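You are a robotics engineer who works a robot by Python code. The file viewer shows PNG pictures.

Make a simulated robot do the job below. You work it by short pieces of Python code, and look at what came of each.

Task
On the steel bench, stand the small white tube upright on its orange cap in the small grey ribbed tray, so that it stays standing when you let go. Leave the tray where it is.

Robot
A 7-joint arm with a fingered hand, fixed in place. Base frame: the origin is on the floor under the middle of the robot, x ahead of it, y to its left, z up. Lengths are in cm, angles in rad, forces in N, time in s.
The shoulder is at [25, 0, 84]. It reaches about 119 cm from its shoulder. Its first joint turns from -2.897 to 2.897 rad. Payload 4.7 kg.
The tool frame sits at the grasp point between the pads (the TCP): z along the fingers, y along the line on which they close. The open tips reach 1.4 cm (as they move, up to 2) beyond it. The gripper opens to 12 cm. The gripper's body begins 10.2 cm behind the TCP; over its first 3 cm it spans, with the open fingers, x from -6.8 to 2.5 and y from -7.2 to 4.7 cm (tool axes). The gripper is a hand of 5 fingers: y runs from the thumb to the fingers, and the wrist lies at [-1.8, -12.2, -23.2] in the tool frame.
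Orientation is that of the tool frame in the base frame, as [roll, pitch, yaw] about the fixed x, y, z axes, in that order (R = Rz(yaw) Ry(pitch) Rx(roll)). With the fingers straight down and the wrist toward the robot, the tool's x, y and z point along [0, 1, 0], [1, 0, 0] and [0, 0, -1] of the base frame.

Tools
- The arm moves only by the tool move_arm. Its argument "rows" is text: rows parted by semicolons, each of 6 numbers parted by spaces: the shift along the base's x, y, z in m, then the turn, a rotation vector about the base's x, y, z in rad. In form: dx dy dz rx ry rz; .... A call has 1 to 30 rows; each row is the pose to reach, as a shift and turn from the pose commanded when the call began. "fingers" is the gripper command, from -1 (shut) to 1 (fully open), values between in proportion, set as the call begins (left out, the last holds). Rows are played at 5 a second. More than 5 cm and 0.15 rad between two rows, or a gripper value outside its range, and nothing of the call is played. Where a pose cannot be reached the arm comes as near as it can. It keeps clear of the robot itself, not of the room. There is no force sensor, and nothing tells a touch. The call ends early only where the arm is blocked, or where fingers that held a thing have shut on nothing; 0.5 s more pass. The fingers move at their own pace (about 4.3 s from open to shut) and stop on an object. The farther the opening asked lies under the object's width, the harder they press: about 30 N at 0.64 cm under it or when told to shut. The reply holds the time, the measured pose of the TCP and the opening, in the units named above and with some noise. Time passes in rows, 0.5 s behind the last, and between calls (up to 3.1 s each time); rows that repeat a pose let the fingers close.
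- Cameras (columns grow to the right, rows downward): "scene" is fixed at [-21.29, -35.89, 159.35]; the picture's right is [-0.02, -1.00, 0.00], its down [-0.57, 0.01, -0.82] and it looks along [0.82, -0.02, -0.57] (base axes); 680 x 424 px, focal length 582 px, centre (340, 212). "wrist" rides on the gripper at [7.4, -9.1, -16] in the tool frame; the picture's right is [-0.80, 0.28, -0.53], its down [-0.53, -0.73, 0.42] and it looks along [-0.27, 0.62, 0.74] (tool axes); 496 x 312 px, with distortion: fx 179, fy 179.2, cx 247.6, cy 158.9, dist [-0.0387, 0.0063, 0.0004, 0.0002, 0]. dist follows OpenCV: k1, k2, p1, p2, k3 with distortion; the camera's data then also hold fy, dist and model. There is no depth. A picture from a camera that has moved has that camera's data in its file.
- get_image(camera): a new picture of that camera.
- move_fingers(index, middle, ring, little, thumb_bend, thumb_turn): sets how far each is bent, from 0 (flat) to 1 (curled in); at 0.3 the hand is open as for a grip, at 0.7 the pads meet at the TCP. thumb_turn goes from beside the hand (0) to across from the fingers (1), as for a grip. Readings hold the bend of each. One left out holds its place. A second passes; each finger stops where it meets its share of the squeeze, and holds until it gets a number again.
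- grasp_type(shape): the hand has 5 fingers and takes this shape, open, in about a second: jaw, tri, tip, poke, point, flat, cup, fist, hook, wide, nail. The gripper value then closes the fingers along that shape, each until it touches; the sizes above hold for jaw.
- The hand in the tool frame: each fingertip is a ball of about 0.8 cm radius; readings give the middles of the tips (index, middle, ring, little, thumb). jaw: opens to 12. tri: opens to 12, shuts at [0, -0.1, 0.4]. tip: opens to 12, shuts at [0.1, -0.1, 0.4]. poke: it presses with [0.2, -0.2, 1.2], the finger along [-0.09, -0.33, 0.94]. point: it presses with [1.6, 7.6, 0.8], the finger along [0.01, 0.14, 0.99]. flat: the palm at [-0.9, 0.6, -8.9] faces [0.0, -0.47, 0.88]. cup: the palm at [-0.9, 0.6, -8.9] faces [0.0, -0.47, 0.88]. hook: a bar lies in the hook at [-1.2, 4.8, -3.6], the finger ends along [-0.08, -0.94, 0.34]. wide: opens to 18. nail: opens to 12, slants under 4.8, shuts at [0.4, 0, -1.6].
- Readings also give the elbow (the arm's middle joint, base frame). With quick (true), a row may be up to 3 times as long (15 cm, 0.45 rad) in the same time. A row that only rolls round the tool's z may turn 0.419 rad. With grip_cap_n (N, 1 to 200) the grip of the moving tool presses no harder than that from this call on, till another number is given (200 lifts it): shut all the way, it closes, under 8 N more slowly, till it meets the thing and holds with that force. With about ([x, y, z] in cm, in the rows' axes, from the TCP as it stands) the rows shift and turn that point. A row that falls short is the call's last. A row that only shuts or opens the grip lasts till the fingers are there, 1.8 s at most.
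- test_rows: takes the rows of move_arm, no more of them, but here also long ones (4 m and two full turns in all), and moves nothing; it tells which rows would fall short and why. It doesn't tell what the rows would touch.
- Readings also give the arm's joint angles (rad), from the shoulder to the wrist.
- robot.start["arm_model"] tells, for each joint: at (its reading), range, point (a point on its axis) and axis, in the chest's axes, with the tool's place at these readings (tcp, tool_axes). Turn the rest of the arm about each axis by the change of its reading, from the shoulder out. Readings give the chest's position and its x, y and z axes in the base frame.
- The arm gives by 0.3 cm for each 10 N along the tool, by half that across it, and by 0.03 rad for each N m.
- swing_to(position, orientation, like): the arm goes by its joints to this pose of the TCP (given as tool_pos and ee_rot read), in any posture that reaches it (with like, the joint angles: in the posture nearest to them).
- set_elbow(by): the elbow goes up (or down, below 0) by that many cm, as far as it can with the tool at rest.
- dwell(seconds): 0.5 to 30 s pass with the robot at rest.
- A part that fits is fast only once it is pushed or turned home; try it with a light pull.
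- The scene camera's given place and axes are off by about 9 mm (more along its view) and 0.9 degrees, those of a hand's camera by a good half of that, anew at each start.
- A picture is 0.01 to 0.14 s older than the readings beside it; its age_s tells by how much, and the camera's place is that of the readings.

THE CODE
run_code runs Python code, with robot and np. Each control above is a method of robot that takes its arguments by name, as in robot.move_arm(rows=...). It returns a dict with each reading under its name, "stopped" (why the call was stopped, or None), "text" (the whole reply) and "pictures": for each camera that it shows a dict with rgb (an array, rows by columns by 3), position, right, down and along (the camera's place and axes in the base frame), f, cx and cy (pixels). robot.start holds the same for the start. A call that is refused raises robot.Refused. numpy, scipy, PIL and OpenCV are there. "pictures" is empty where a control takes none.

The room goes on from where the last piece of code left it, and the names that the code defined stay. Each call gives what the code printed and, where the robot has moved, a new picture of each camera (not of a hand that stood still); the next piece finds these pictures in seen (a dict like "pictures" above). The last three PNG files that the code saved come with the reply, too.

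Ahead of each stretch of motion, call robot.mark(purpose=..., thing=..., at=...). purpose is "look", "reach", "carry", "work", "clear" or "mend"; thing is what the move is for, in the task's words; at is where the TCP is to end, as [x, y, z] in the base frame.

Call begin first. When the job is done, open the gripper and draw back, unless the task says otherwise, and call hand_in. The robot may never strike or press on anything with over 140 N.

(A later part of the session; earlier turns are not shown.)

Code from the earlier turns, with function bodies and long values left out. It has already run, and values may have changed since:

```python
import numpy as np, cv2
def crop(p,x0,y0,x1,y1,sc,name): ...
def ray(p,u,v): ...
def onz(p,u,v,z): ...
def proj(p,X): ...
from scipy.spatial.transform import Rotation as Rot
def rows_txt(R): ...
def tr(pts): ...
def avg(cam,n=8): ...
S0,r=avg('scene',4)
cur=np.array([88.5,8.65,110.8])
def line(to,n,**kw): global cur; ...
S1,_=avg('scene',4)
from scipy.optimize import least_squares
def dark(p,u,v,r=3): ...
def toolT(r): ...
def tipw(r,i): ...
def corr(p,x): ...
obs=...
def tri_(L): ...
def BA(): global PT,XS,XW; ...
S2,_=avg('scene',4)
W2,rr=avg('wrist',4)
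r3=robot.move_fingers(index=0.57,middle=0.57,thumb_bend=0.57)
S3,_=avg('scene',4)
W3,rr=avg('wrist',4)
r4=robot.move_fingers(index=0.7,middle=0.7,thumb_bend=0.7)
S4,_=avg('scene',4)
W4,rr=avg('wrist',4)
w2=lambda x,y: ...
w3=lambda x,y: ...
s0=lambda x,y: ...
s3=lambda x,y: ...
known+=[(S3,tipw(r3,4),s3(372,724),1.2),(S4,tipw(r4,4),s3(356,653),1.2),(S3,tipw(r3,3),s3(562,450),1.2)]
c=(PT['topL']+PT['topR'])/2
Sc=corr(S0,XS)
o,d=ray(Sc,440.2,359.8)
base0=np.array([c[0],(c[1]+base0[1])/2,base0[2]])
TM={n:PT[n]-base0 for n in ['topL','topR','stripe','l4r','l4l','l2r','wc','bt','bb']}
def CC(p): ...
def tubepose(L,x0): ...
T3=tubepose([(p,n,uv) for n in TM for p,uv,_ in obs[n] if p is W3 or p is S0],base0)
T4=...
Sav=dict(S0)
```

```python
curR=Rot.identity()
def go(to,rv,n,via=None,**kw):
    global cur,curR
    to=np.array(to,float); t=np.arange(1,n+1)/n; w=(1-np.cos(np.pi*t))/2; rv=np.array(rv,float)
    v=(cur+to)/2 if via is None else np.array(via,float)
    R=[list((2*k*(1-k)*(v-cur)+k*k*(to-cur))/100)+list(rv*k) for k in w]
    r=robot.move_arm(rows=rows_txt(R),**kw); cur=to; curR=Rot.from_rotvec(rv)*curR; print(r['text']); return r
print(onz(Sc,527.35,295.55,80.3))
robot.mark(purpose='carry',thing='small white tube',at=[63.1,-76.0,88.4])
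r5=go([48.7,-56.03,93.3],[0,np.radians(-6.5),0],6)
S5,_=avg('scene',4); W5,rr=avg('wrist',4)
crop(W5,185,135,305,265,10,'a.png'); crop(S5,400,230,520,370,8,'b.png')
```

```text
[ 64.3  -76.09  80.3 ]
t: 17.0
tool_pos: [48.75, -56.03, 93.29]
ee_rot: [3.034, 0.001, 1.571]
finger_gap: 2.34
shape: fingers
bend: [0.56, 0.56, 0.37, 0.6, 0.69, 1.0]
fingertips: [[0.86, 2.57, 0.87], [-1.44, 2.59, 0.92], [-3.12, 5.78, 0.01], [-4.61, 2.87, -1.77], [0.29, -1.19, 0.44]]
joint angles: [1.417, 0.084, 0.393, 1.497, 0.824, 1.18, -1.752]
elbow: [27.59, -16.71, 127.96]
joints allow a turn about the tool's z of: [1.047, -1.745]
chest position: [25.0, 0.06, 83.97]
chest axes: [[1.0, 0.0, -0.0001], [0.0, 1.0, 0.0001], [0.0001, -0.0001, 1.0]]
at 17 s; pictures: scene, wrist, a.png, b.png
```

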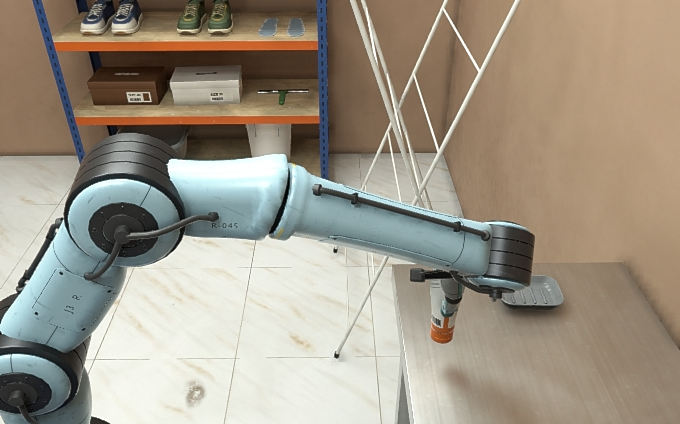

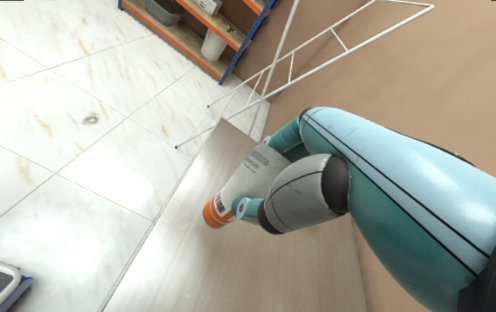

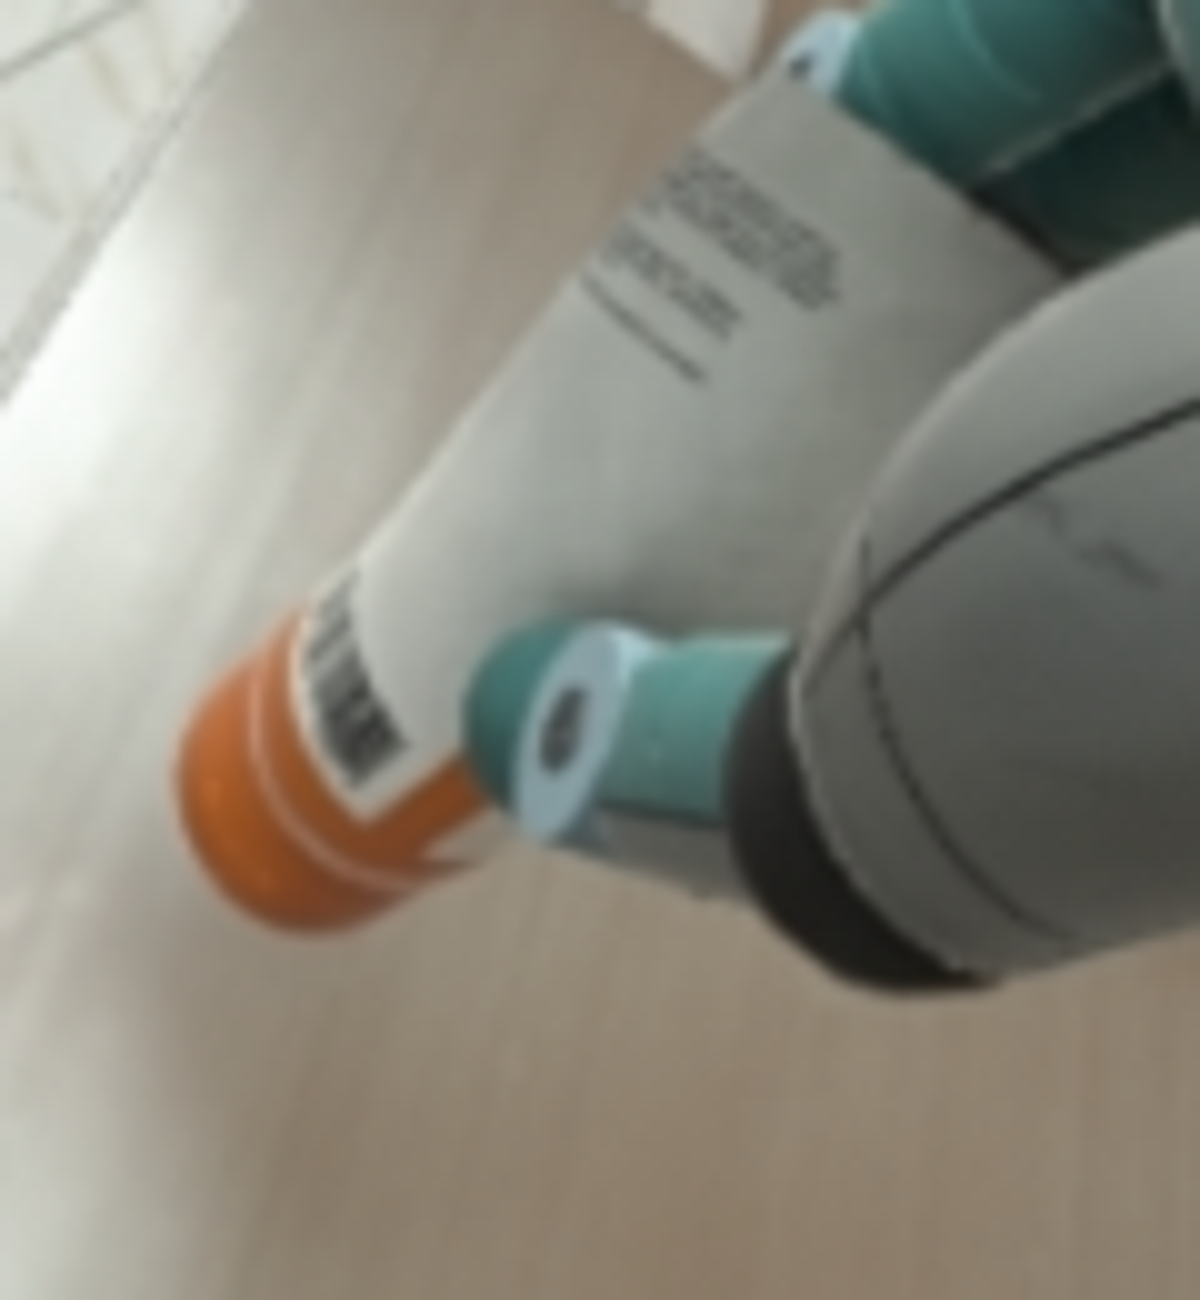

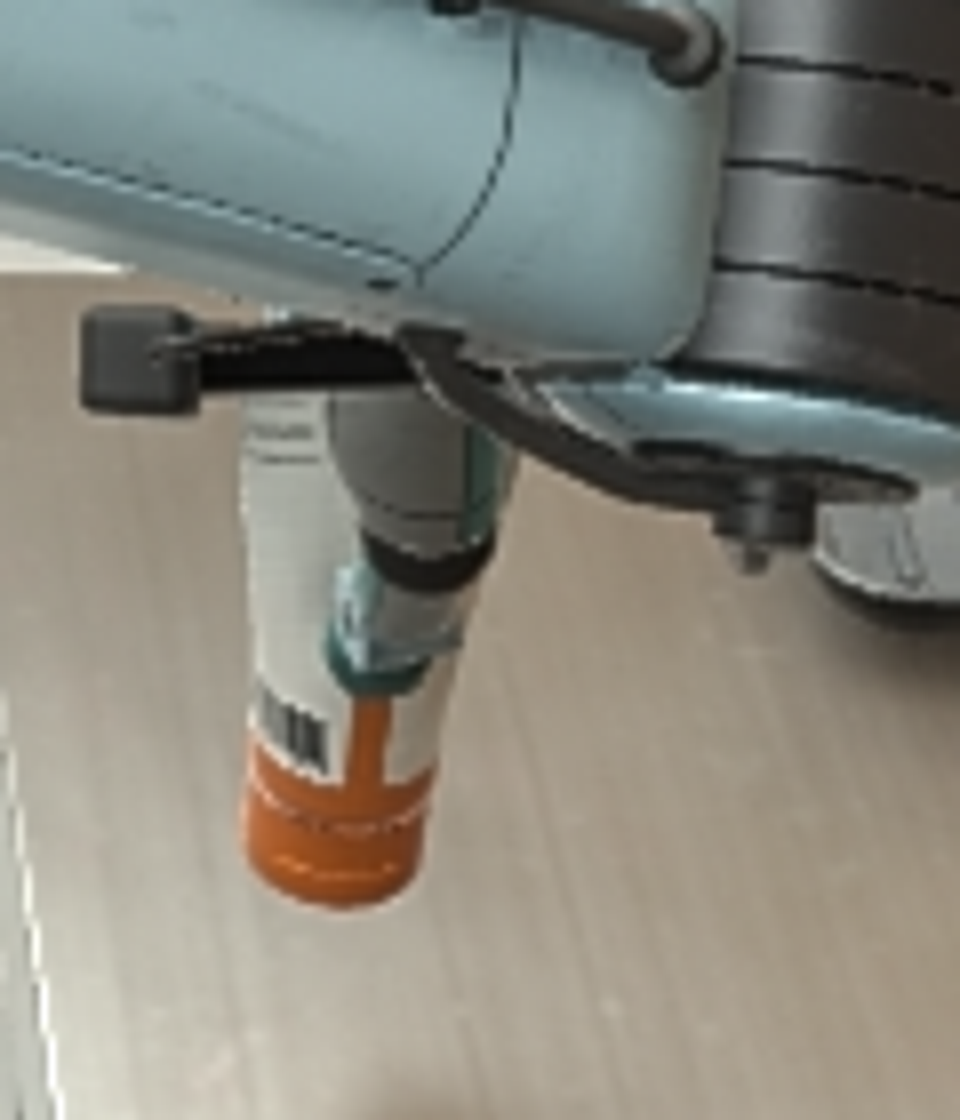

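```python
s5=lambda x,y:(400+x/8,230+y/8)
T5=tubepose([(W5,'topL',w3(780,73)),(W5,'l4r',w3(706,380)),(W5,'l4l',w3(582,280)),(W5,'l2r',w3(841,302)),(W5,'wc',w3(364,828)),(W5,'bt',w3(408,743)),(W5,'bb',w3(354,789)),
 (S5,'l4r',s5(320,461)),(S5,'l4l',s5(248,457)),(S5,'wc',s5(343,786)),(S5,'bt',s5(329,720)),(S5,'bb',s5(327,770))],base0)
print(T5[:3]-cur)
print(robot.test_rows(rows='0.148 -0.2 0 0 0 0; 0.148 -0.2 -0.055 0 0 0')['text'])
```

```text
base [ 49.21 -55.86  84.98] rot deg [ 0.9   3.18 -0.31] sd [0.07 0.11 0.12] [0.58 0.74 2.11] rms 0.5189743285009394
[ 0.51  0.17 -8.32]
every row is in reach
fingertips at the last pose, as now bent (base frame): [[66.1, -75.2, 87.3], [66.1, -77.5, 87.2], [69.2, -79.3, 88.5], [66.1, -80.7, 90.0], [62.3, -75.8, 87.3]]
at 17 s; pictures: scene, wrist
```

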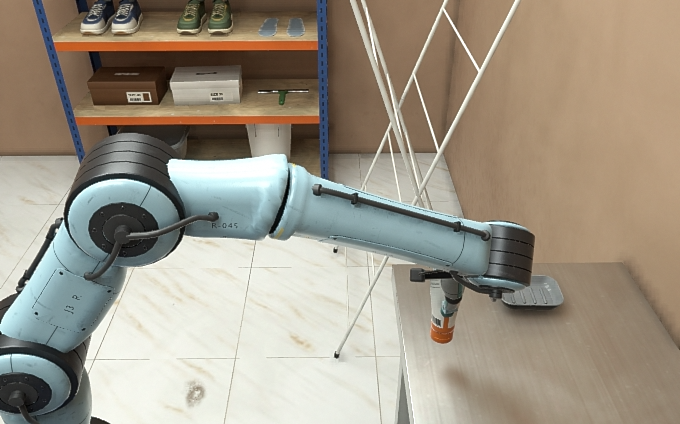

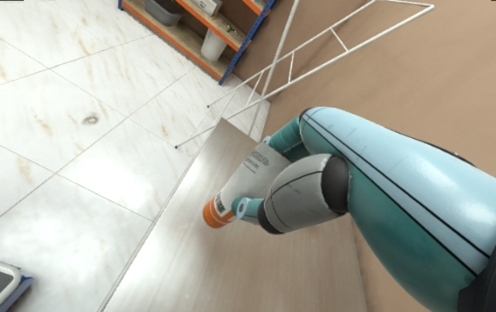

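```python
r6=go([63.4,-76.2,92.0],[0,np.radians(-2.2),0],14,via=[60.5,-72.3,94.0])
S6,_=avg('scene',4); W6,rr=avg('wrist',4)
crop(W6,165,135,305,275,9,'a.png'); crop(S6,480,210,590,320,10,'b.png')
```

```text
t: 20.2
tool_pos: [63.25, -76.29, 92.13]
ee_rot: [2.992, -0.002, 1.573]
finger_gap: 2.34
shape: fingers
bend: [0.56, 0.56, 0.37, 0.6, 0.69, 1.0]
fingertips: [[0.86, 2.57, 0.87], [-1.44, 2.59, 0.92], [-3.12, 5.78, 0.01], [-4.61, 2.87, -1.77], [0.29, -1.19, 0.44]]
joint angles: [1.288, 0.731, 0.161, 0.798, 0.796, 1.292, -1.457]
elbow: [35.63, -36.56, 114.04]
joints allow a turn about the tool's z of: [2.967, -0.524]
chest position: [25.0, 0.05, 83.97]
chest axes: [[1.0, 0.0, -0.0001], [0.0, 1.0, 0.0002], [0.0001, -0.0002, 1.0]]
at 20 s; pictures: scene, wrist, a.png, b.png
```

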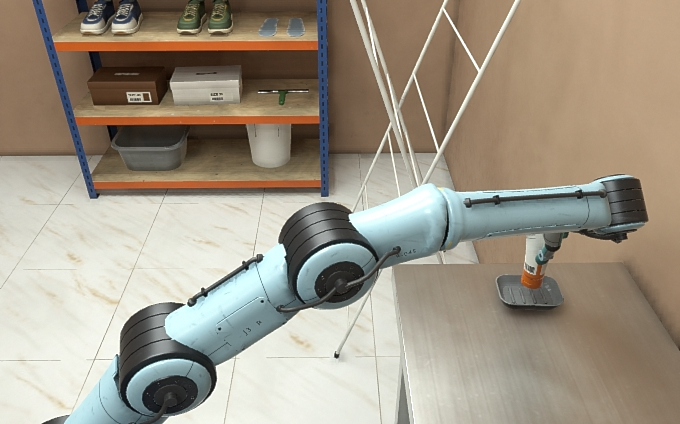

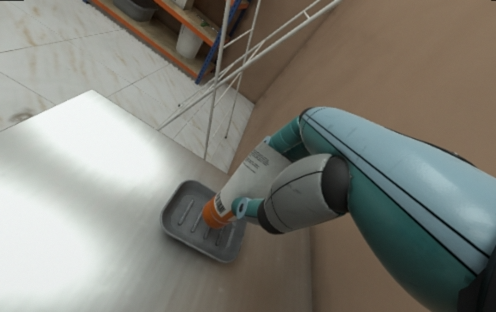

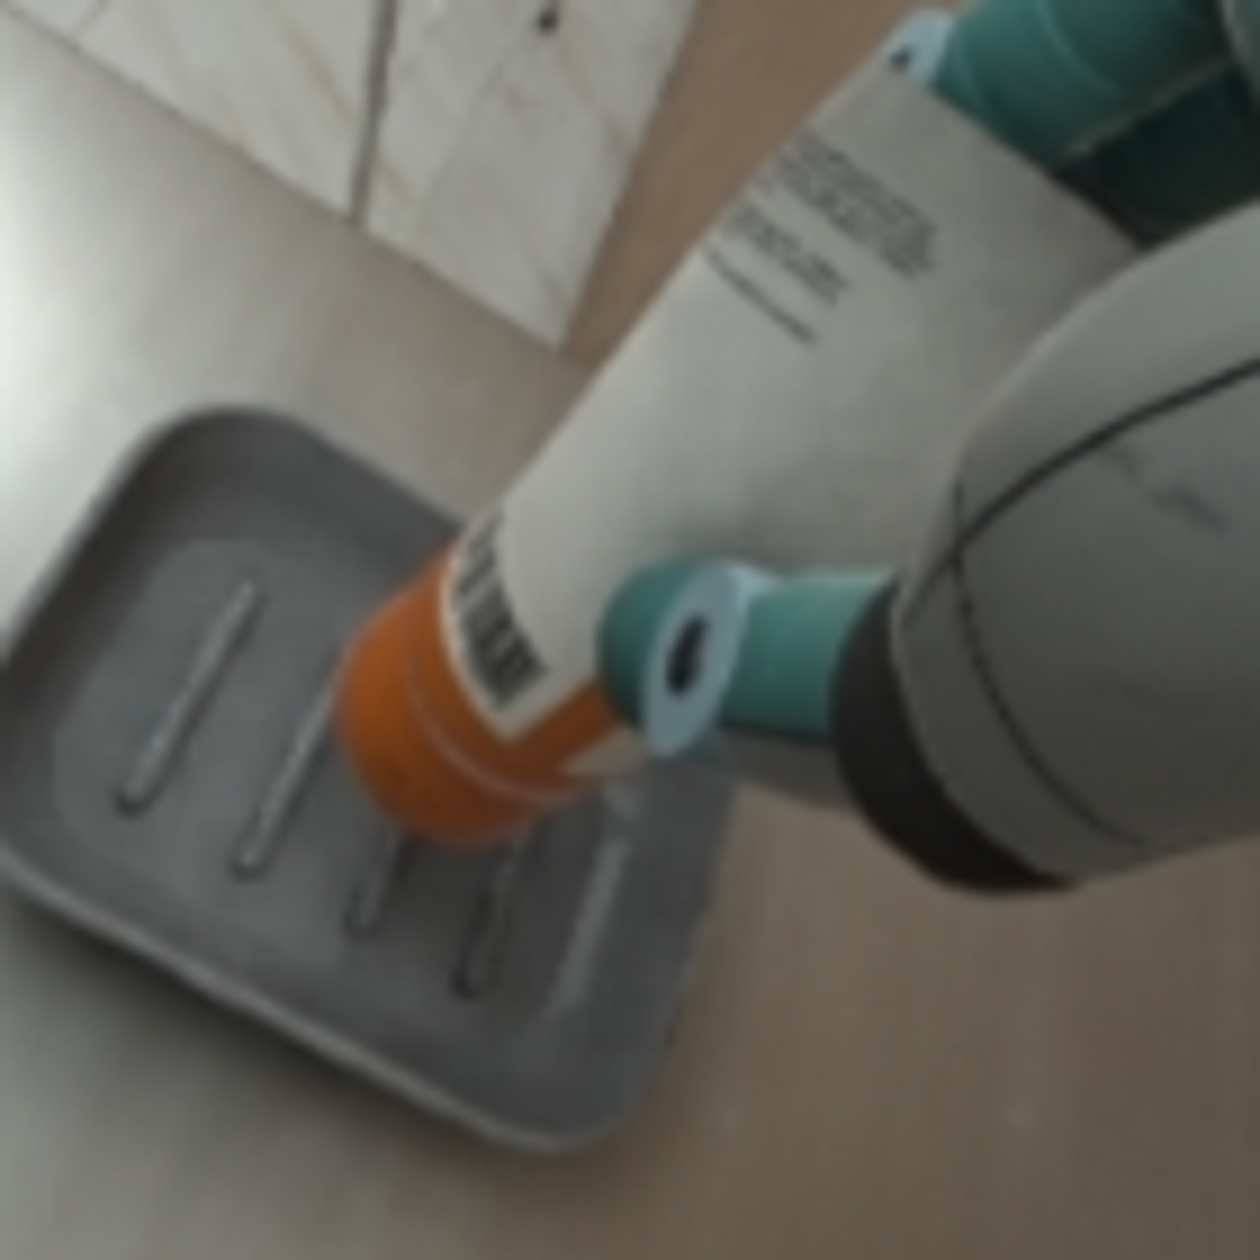

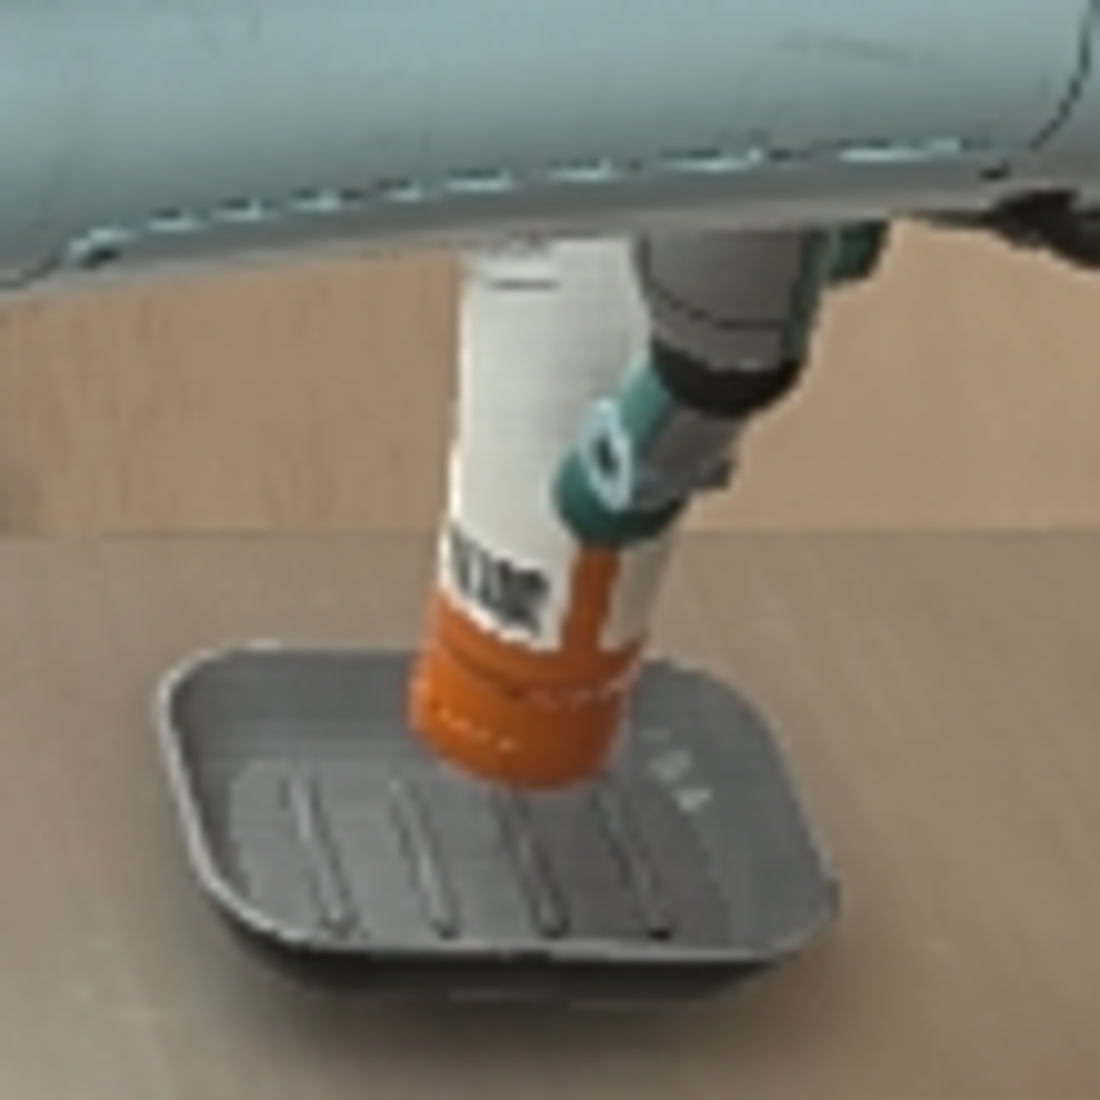

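```python
w6=lambda x,y:(165+x/9,135+y/9); s6=lambda x,y:(480+x/10,210+y/10); st=lambda x,y:(490+x/16,268+y/16)
print(W6['position'], toolT(r6)[1].T@(W6['position']-toolT(r6)[0]))
rib={'n1':((133,798),(381,541)),'n2':((248,863),(552,548)),'n3':((360,922),(722,552)),'n4':((468,982),(892,552)),'f1':((250,590),(317,325))}
RB={k:tri_([(CC(W6),w6(*a),1),(CC(S6),st(*b),1)]) for k,(a,b) in rib.items()}
for k in RB: print(k,RB[k],proj(CC(W6),RB[k])[0]-w6(*rib[k][0]),proj(CC(S6),RB[k])[0]-st(*rib[k][1]))
print('bench',tri_([(CC(W6),(92,89.7),1),(CC(S6),(392.3,264.7),1)]))
T6=tubepose([(W6,'topL',w6(884,63)),(W6,'l4r',w6(816,342)),(W6,'l4l',w6(704,252)),(W6,'l2r',w6(937,270)),(W6,'wc',w6(508,743)),(W6,'bt',w6(548,668)),(W6,'bb',w6(499,709)),
 (S6,'l4r',s6(558,285)),(S6,'wc',s6(557,650)),(S6,'bt',s6(550,572)),(S6,'bb',s6(542,630))],base0+[15,-20,4])
# cap outline fit
from scipy.ndimage import map_coordinates
from scipy.spatial import ConvexHull
def capfit(pics,x0,rv,rad=None,show=None):
    R=Rot.from_rotvec(rv).as_matrix(); th=np.linspace(0,2*np.pi,120,endpoint=False)
    def pts(b,r): return np.concatenate([b+(R@np.stack([rr*np.cos(th),rr*np.sin(th),0*th+h])).T for rr,h in((r-.1,0),(r,.15),(r,2.2))])
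    b=np.array(x0,float); r0=rad or 1.9
    for it in range(3):
        E=[]
        for p in pics:
            q=CC(p); uv=proj(q,pts(b,r0)); c0=proj(q,b)[0]; up=proj(q,b+R@[0,0,2.])[0]-c0; a0=np.arctan2(-up[1],-up[0])
            for a in a0+np.radians(np.arange(-80,81,8)):
                n=np.array([np.cos(a),np.sin(a)]); e=uv[np.argmax(uv@n)]; ss=np.linspace(-2.5,2.5,51); Q=e+ss[:,None]*n-.5
                im=np.asarray(p['rgb'],float); pr=map_coordinates(im[...,0]-im[...,2],[Q[:,1],Q[:,0]],order=1)
                if pr[0]-pr[-1]<25: continue
                k=np.argmax(pr<(pr[:8].mean()+pr[-8:].mean())/2); E.append((q,n,(e+ss[k]*n)@n))
        def res(x): return np.array([(proj(q,pts(x[:3],rad or x[3]))@n).max()-d for q,n,d in E]+[(x[3]-1.9)*.01])
        f=least_squares(res,np.r_[b,r0],loss='soft_l1',f_scale=.3); b=f.x[:3]; r0=rad or f.x[3]
    print('cap',b,r0,'rms',f.fun.std(),len(E)); return b
for L,T in(([S2,W2],T3),([S3,W3],T3),([S4,W4],T4),([S5,W5],T5),([S6,W6],T6)):
    b=capfit(L,T[:3],T[3:])
```

```text
[ 51.93 -68.88 106.61] [  7.46  -9.02 -15.99]
n1 [ 62.12 -72.8   80.66] [-0.33 -0.4 ] [0.35 0.11]
n2 [ 62.01 -74.87  80.63] [-0.25 -0.24] [0.24 0.04]
n3 [ 61.98 -76.96  80.58] [-0.15 -0.1 ] [0.12 0.01]
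n4 [ 61.83 -78.99  80.69] [-0.12 -0.06] [ 0.09 -0.01]
f1 [ 66.04 -72.97  80.69] [-0.14 -0.2 ] [0.16 0.07]
bench [ 75.18 -49.95  79.46]
base [ 64.11 -76.09  83.82] rot deg [1.06 0.88 0.61] sd [0.07 0.12 0.14] [0.56 0.82 2.26] rms 0.44110762325737995
cap [ 48.45 -55.92  80.01] 1.8633743767613207 rms 0.16943543288134397 42
cap [ 48.51 -55.96  79.93] 1.8608648308856663 rms 0.14322164560543146 40
cap [ 48.51 -56.02  80.13] 1.8544795003471846 rms 0.11704278541600169 42
cap [ 49.23 -55.88  84.98] 1.8447054666248333 rms 0.14949918699839213 42
cap [ 64.02 -76.09  83.95] 1.900925315724672 rms 0.11631385397069058 42
at 20 s; pictures: none, as the robot has not moved
```

```python
robot.mark(purpose='carry',thing='small white tube',at=[63.2,-76.0,88.75])
r7=go(cur+[-0.19,0.22,-3.25],[np.radians(-0.8),np.radians(-0.9),0],7)
S7,_=avg('scene',4); W7,rr=avg('wrist',4)
print(W7['position'])
crop(W7,165,135,305,275,9,'a.png'); crop(S7,480,210,590,320,10,'b.png')
b7=capfit([S7,W7],[63.96,-75.97,80.7],np.zeros(3))
```

```text
t: 21.9
tool_pos: [63.13, -76.09, 88.84]
ee_rot: [2.976, 0.016, 1.575]
finger_gap: 2.34
shape: fingers
bend: [0.56, 0.56, 0.37, 0.6, 0.69, 1.0]
fingertips: [[0.86, 2.57, 0.87], [-1.44, 2.59, 0.92], [-3.12, 5.78, 0.01], [-4.61, 2.87, -1.77], [0.29, -1.19, 0.44]]
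joint angles: [1.292, 0.695, 0.216, 0.864, 0.834, 1.222, -1.543]
elbow: [35.11, -36.0, 114.23]
joints allow a turn about the tool's z of: [3.142, -0.524]
chest position: [25.0, 0.06, 83.97]
chest axes: [[1.0, 0.0, -0.0001], [0.0, 1.0, 0.0002], [0.0001, -0.0002, 1.0]]
[ 51.63 -68.33 103.07]
cap [ 64.21 -76.04  80.7 ] 1.906036941620939 rms 0.1369340524871555 42
at 22 s; pictures: scene, wrist, a.png, b.png
```

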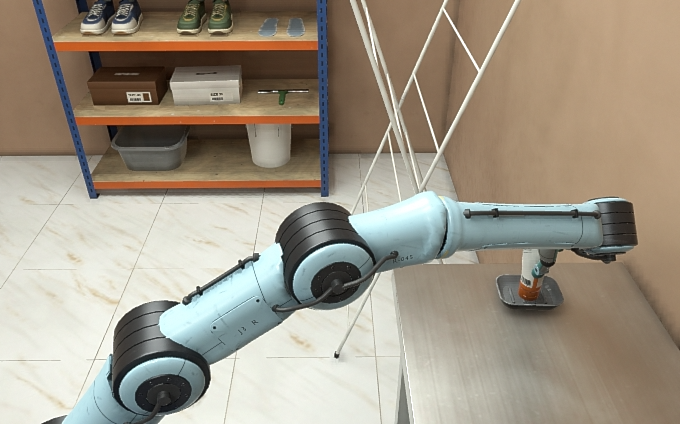

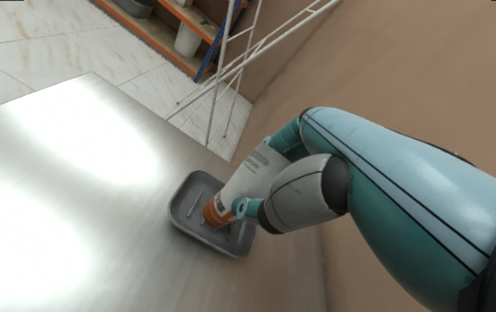

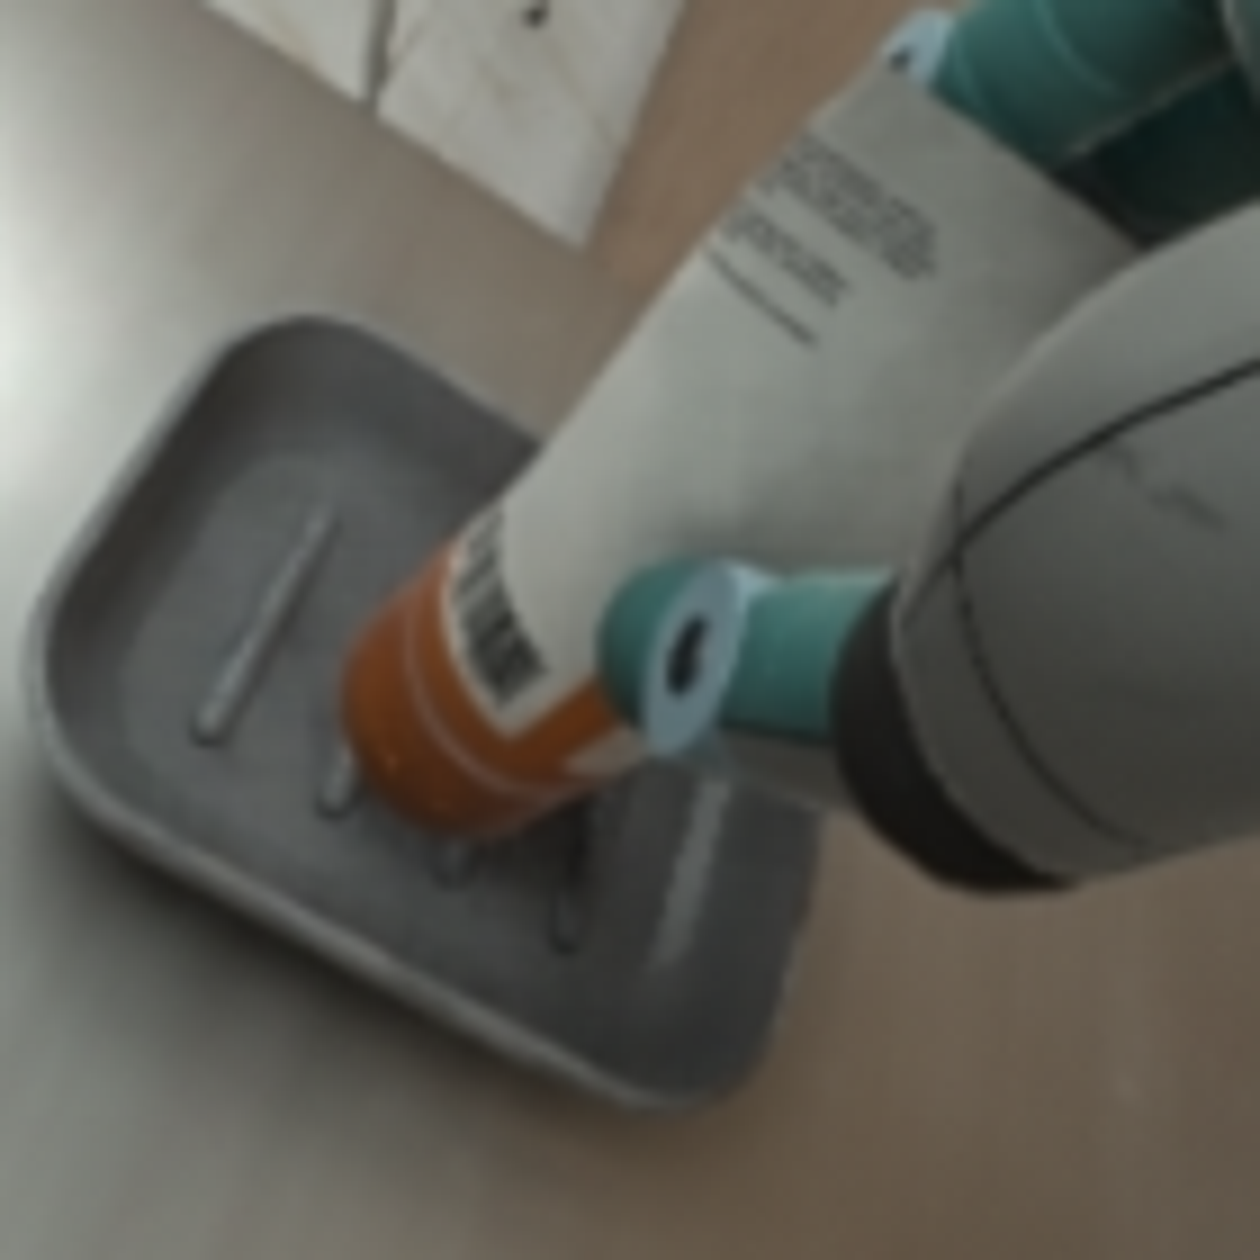

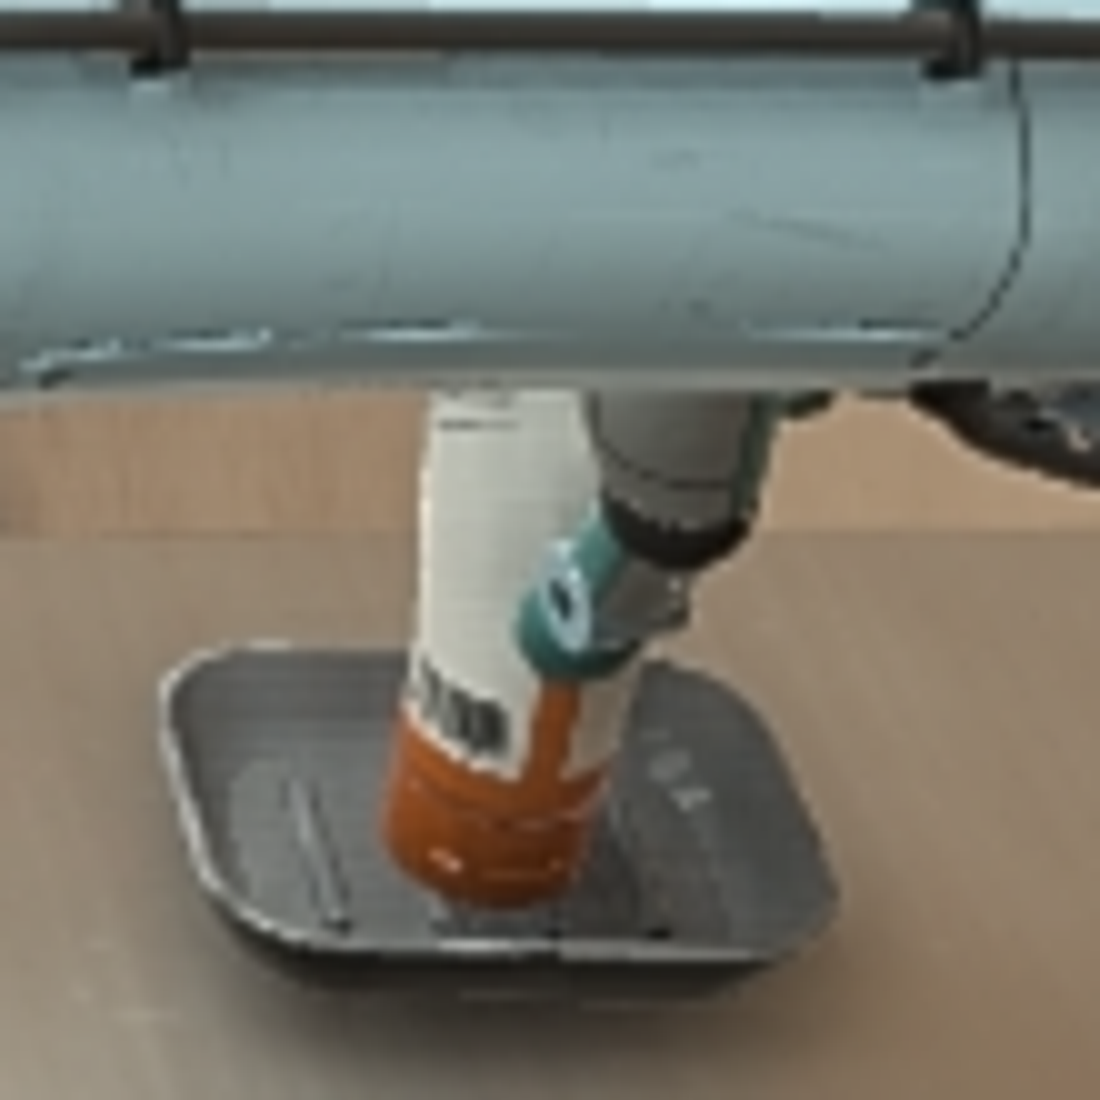

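```python
rib7={'n1':(210,727),'n2':(337,800),'n3':(453,868),'n4':(566,937),'f1':(322,518)}
for k,a in rib7.items(): print(k,tri_([(CC(W7),w6(*a),1),(CC(S7),st(*rib[k][1]),1)]))
T7=tubepose([(W7,'topL',w6(884,65)),(W7,'l4r',w6(817,345)),(W7,'l4l',w6(705,254)),(W7,'l2r',w6(938,272)),(W7,'wc',w6(510,741)),(W7,'bt',w6(548,667)),(W7,'bb',w6(500,707)),
 (S7,'l4r',s6(520,425)),(S7,'wc',s6(518,781)),(S7,'bt',s6(506,708)),(S7,'bb',s6(500,760))],b7)
def shift(A,B,box):
    x0,y0,x1,y1=box
    g=lambda p:np.asarray(p['rgb'],np.float32)[...,2]
    M=np.float32([[1,0,x0],[0,1,y0]])
    _,M=cv2.findTransformECC(g(A)[y0:y1,x0:x1].copy(),g(B).copy(),M,cv2.MOTION_TRANSLATION,(3,100,1e-6),None,1); return M[:,2]-[x0,y0]
for A,B in((W5,W6),(W6,W7)): print(shift(A,B,(213,196,228,220)),shift(A,B,(248,157,272,176)))
def enh(p,box,sc,name,lo,hi):
    q=dict(p); q['rgb']=np.clip((p['rgb']-lo)/(hi-lo),0,1)*255; crop(q,*box,sc,name)
enh(W7,(180,190,245,250),16,'a.png',15,120); enh(S7,(505,280,555,310),20,'b.png',25,150)
```

```text
n1 [ 62.29 -72.77  80.54]
n2 [ 62.29 -74.92  80.39]
n3 [ 62.2  -76.99  80.37]
n4 [ 61.99 -79.01  80.53]
f1 [ 65.9  -72.84  80.86]
base [ 64.27 -76.07  80.42] rot deg [ 0.17  0.46 -0.57] sd [0.07 0.13 0.16] [0.58 0.89 2.35] rms 0.4036989010586183
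[0.08 0.12] [ 0.07 -0.06]
[ 0.15 -0.3 ] [0.16 0.22]
at 22 s; pictures: a.png, b.png
```

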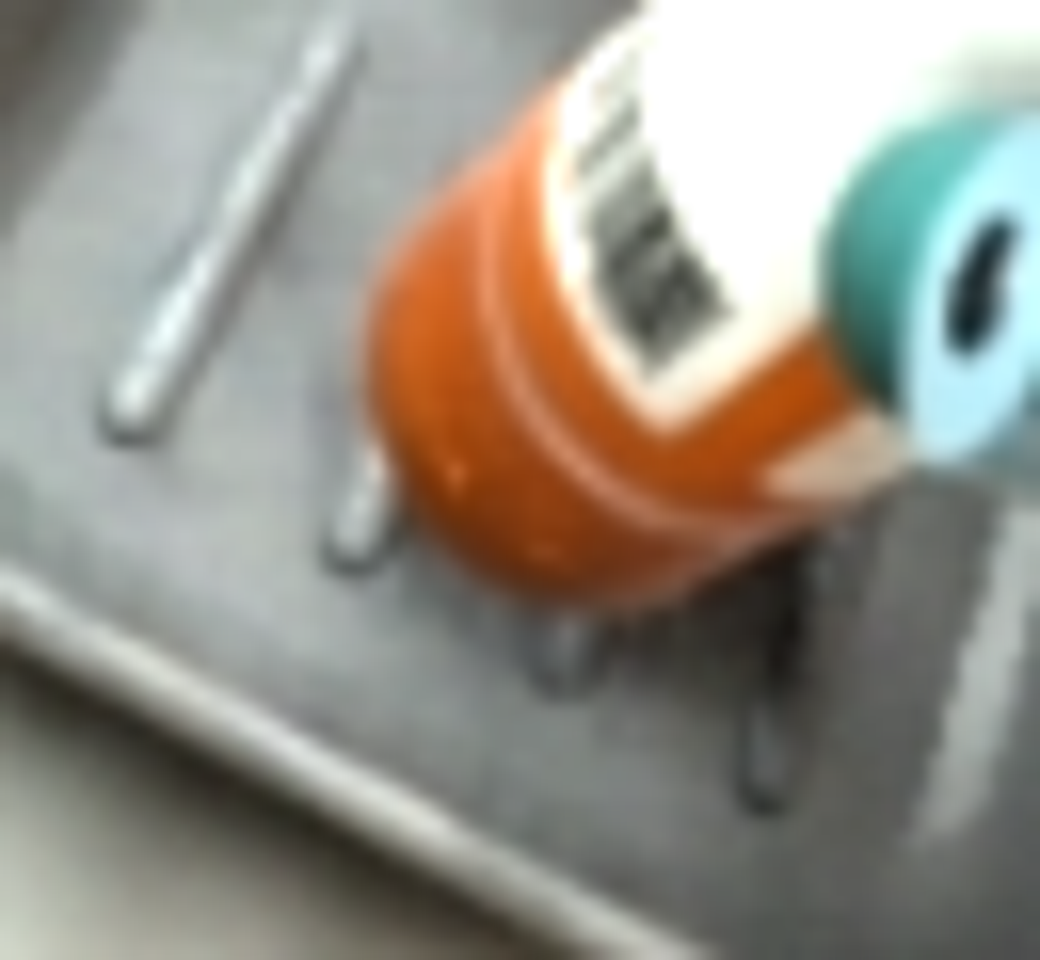

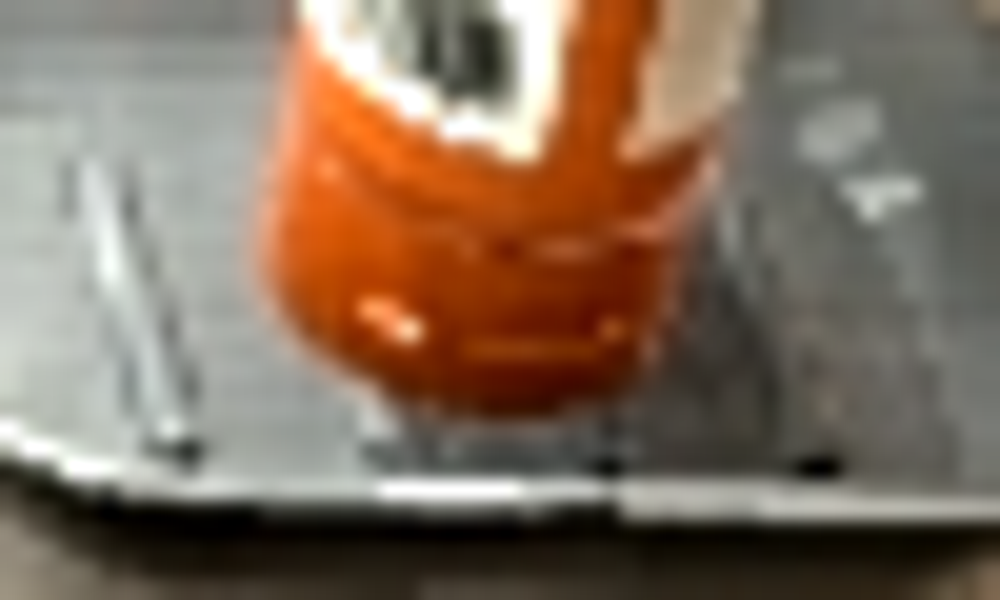

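```python
r8=go(cur+[0,0,-0.22],[0,0,0],2)
S8,_=avg('scene',4); W8,rr=avg('wrist',4)
print(W8['position'])
print('tube in hand',shift(W7,W8,(213,196,228,220)),shift(W7,W8,(248,157,272,176)),'tray',shift(W7,W8,(170,175,200,225)))
print('scene tube',shift(S7,S8,(520,275,541,291)),'thumb',shift(S7,S8,(533,252,555,276)),'tray',shift(S7,S8,(494,272,516,306)))
crop(W8,165,135,305,275,9,'a.png'); crop(S8,480,210,590,320,10,'b.png')
```

```text
t: 22.5
tool_pos: [63.11, -76.04, 88.81]
ee_rot: [2.974, 0.017, 1.575]
finger_gap: 2.33
shape: fingers
bend: [0.56, 0.56, 0.37, 0.6, 0.69, 1.0]
fingertips: [[0.86, 2.57, 0.87], [-1.44, 2.59, 0.92], [-3.12, 5.78, 0.01], [-4.61, 2.87, -1.77], [0.26, -1.13, 0.43]]
joint angles: [1.292, 0.691, 0.218, 0.867, 0.836, 1.22, -1.546]
elbow: [34.96, -35.92, 114.46]
joints allow a turn about the tool's z of: [3.142, -0.698]
chest position: [24.99, 0.06, 83.97]
chest axes: [[1.0, 0.0, 0.0], [0.0, 1.0, 0.0001], [0.0, -0.0001, 1.0]]
[ 51.4  -68.25 103.08]
tube in hand [ 0.23 -0.12] [ 0.17 -0.2 ] tray [ 0.39 -0.18]
scene tube [-0.35  0.05] thumb [-0.35  0.21] tray [-0.32  0.  ]
at 23 s; pictures: scene, wrist, a.png, b.png
```

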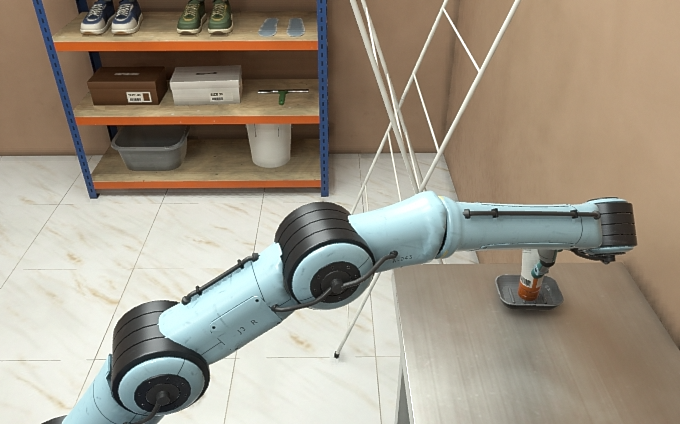

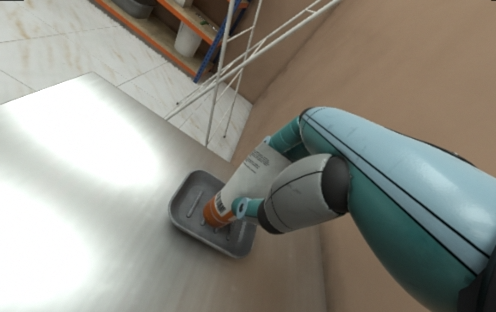

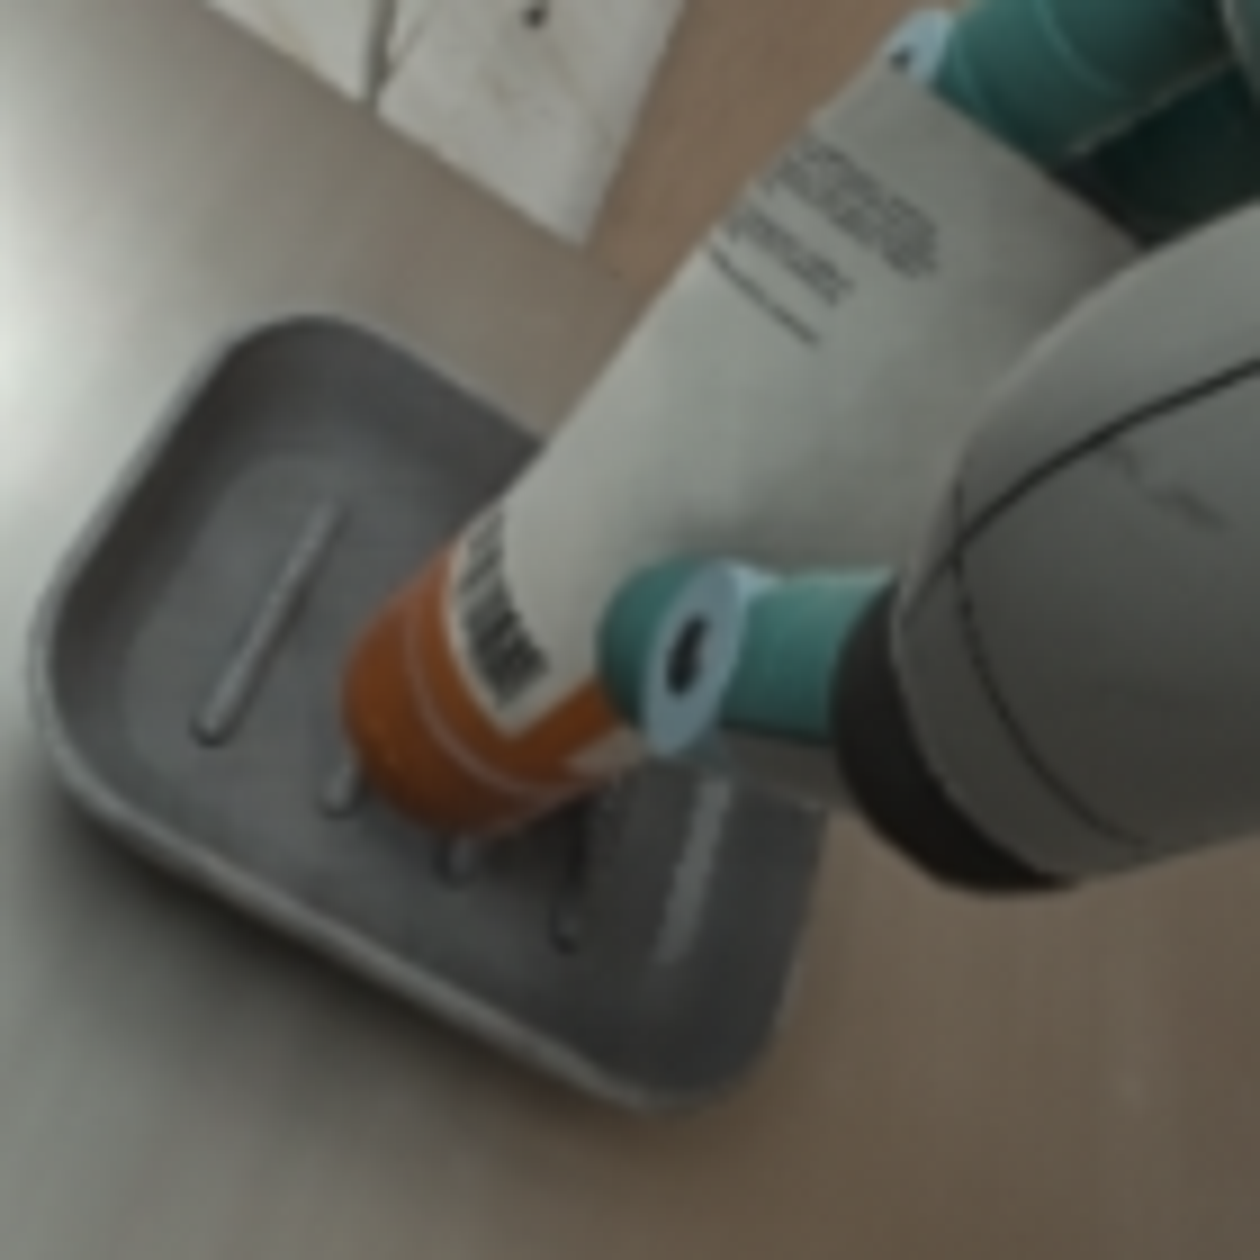

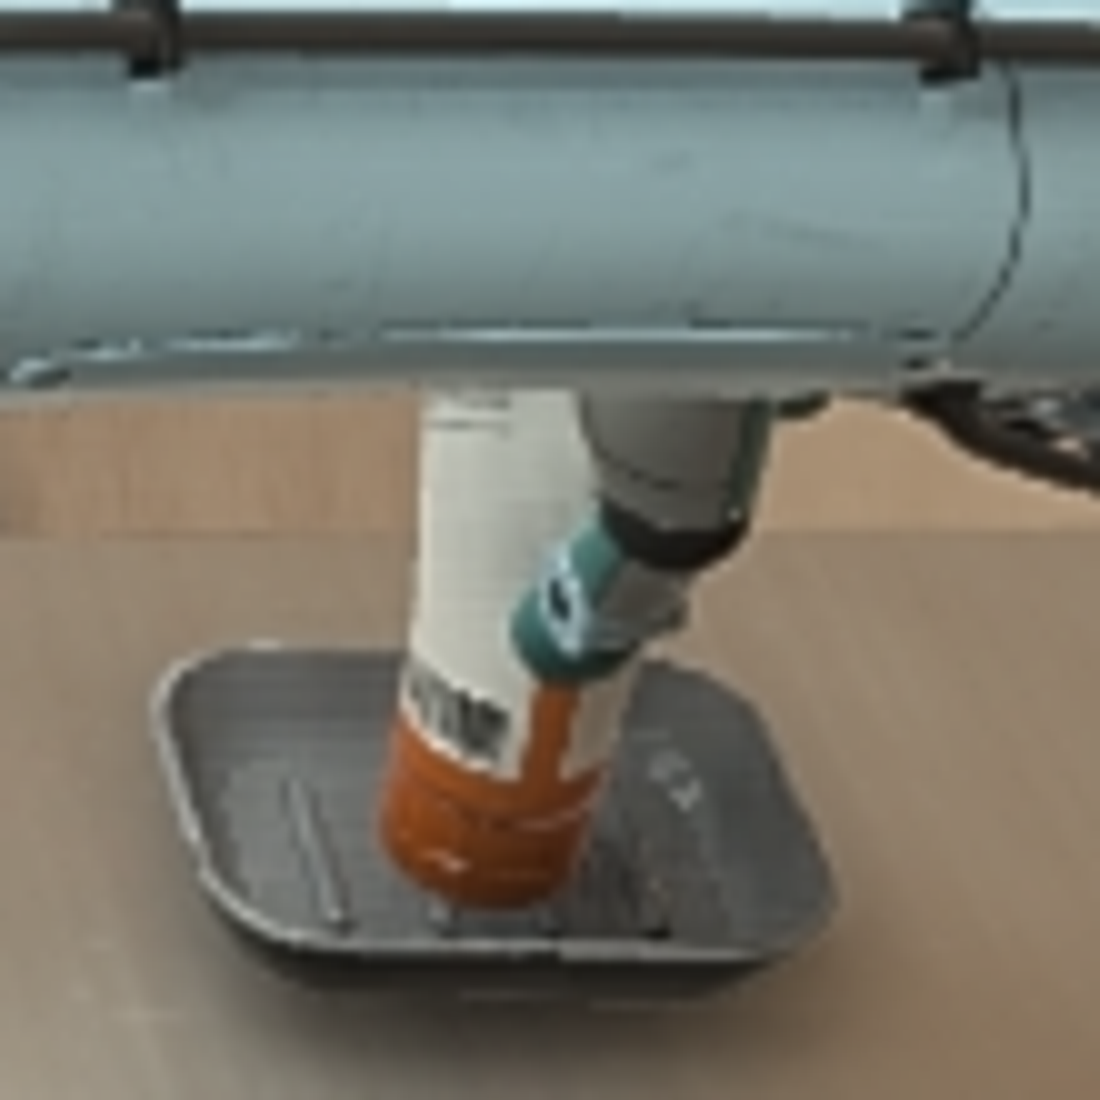

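```python
robot.mark(purpose='clear',thing='small white tube',at=[62,-73,108])
r9=robot.move_fingers(index=0.42,middle=0.42,thumb_bend=0.48); print(r9['text'])
S9,_=avg('scene',4); W9,rr=avg('wrist',4)
crop(W9,165,135,305,275,9,'a.png'); crop(S9,480,210,590,320,10,'b.png')
print([tipw(r9,i) for i in range(5)])
```

```text
t: 24.0
tool_pos: [63.04, -76.05, 88.51]
ee_rot: [2.976, 0.015, 1.575]
finger_gap: 6.73
shape: fingers
bend: [0.47, 0.47, 0.35, 0.56, 0.49, 1.0]
fingertips: [[0.66, 4.11, 0.64], [-1.29, 4.07, 0.84], [-3.15, 6.08, -0.07], [-4.62, 3.38, -1.76], [-0.27, -4.14, 0.25]]
joint angles: [1.292, 0.695, 0.22, 0.866, 0.834, 1.218, -1.546]
elbow: [35.3, -36.08, 114.39]
chest position: [25.0, 0.05, 83.97]
chest axes: [[1.0, 0.0, -0.0001], [0.0, 1.0, 0.0002], [0.0001, -0.0002, 1.0]]
[array([ 67.2 , -75.37,  88.55]), array([ 67.2 , -77.32,  88.37]), array([ 69.04, -79.16,  89.63]), array([ 66.1 , -80.62,  90.87]), array([ 59.  , -76.35,  87.59])]
at 24 s; pictures: scene, wrist, a.png, b.png
```

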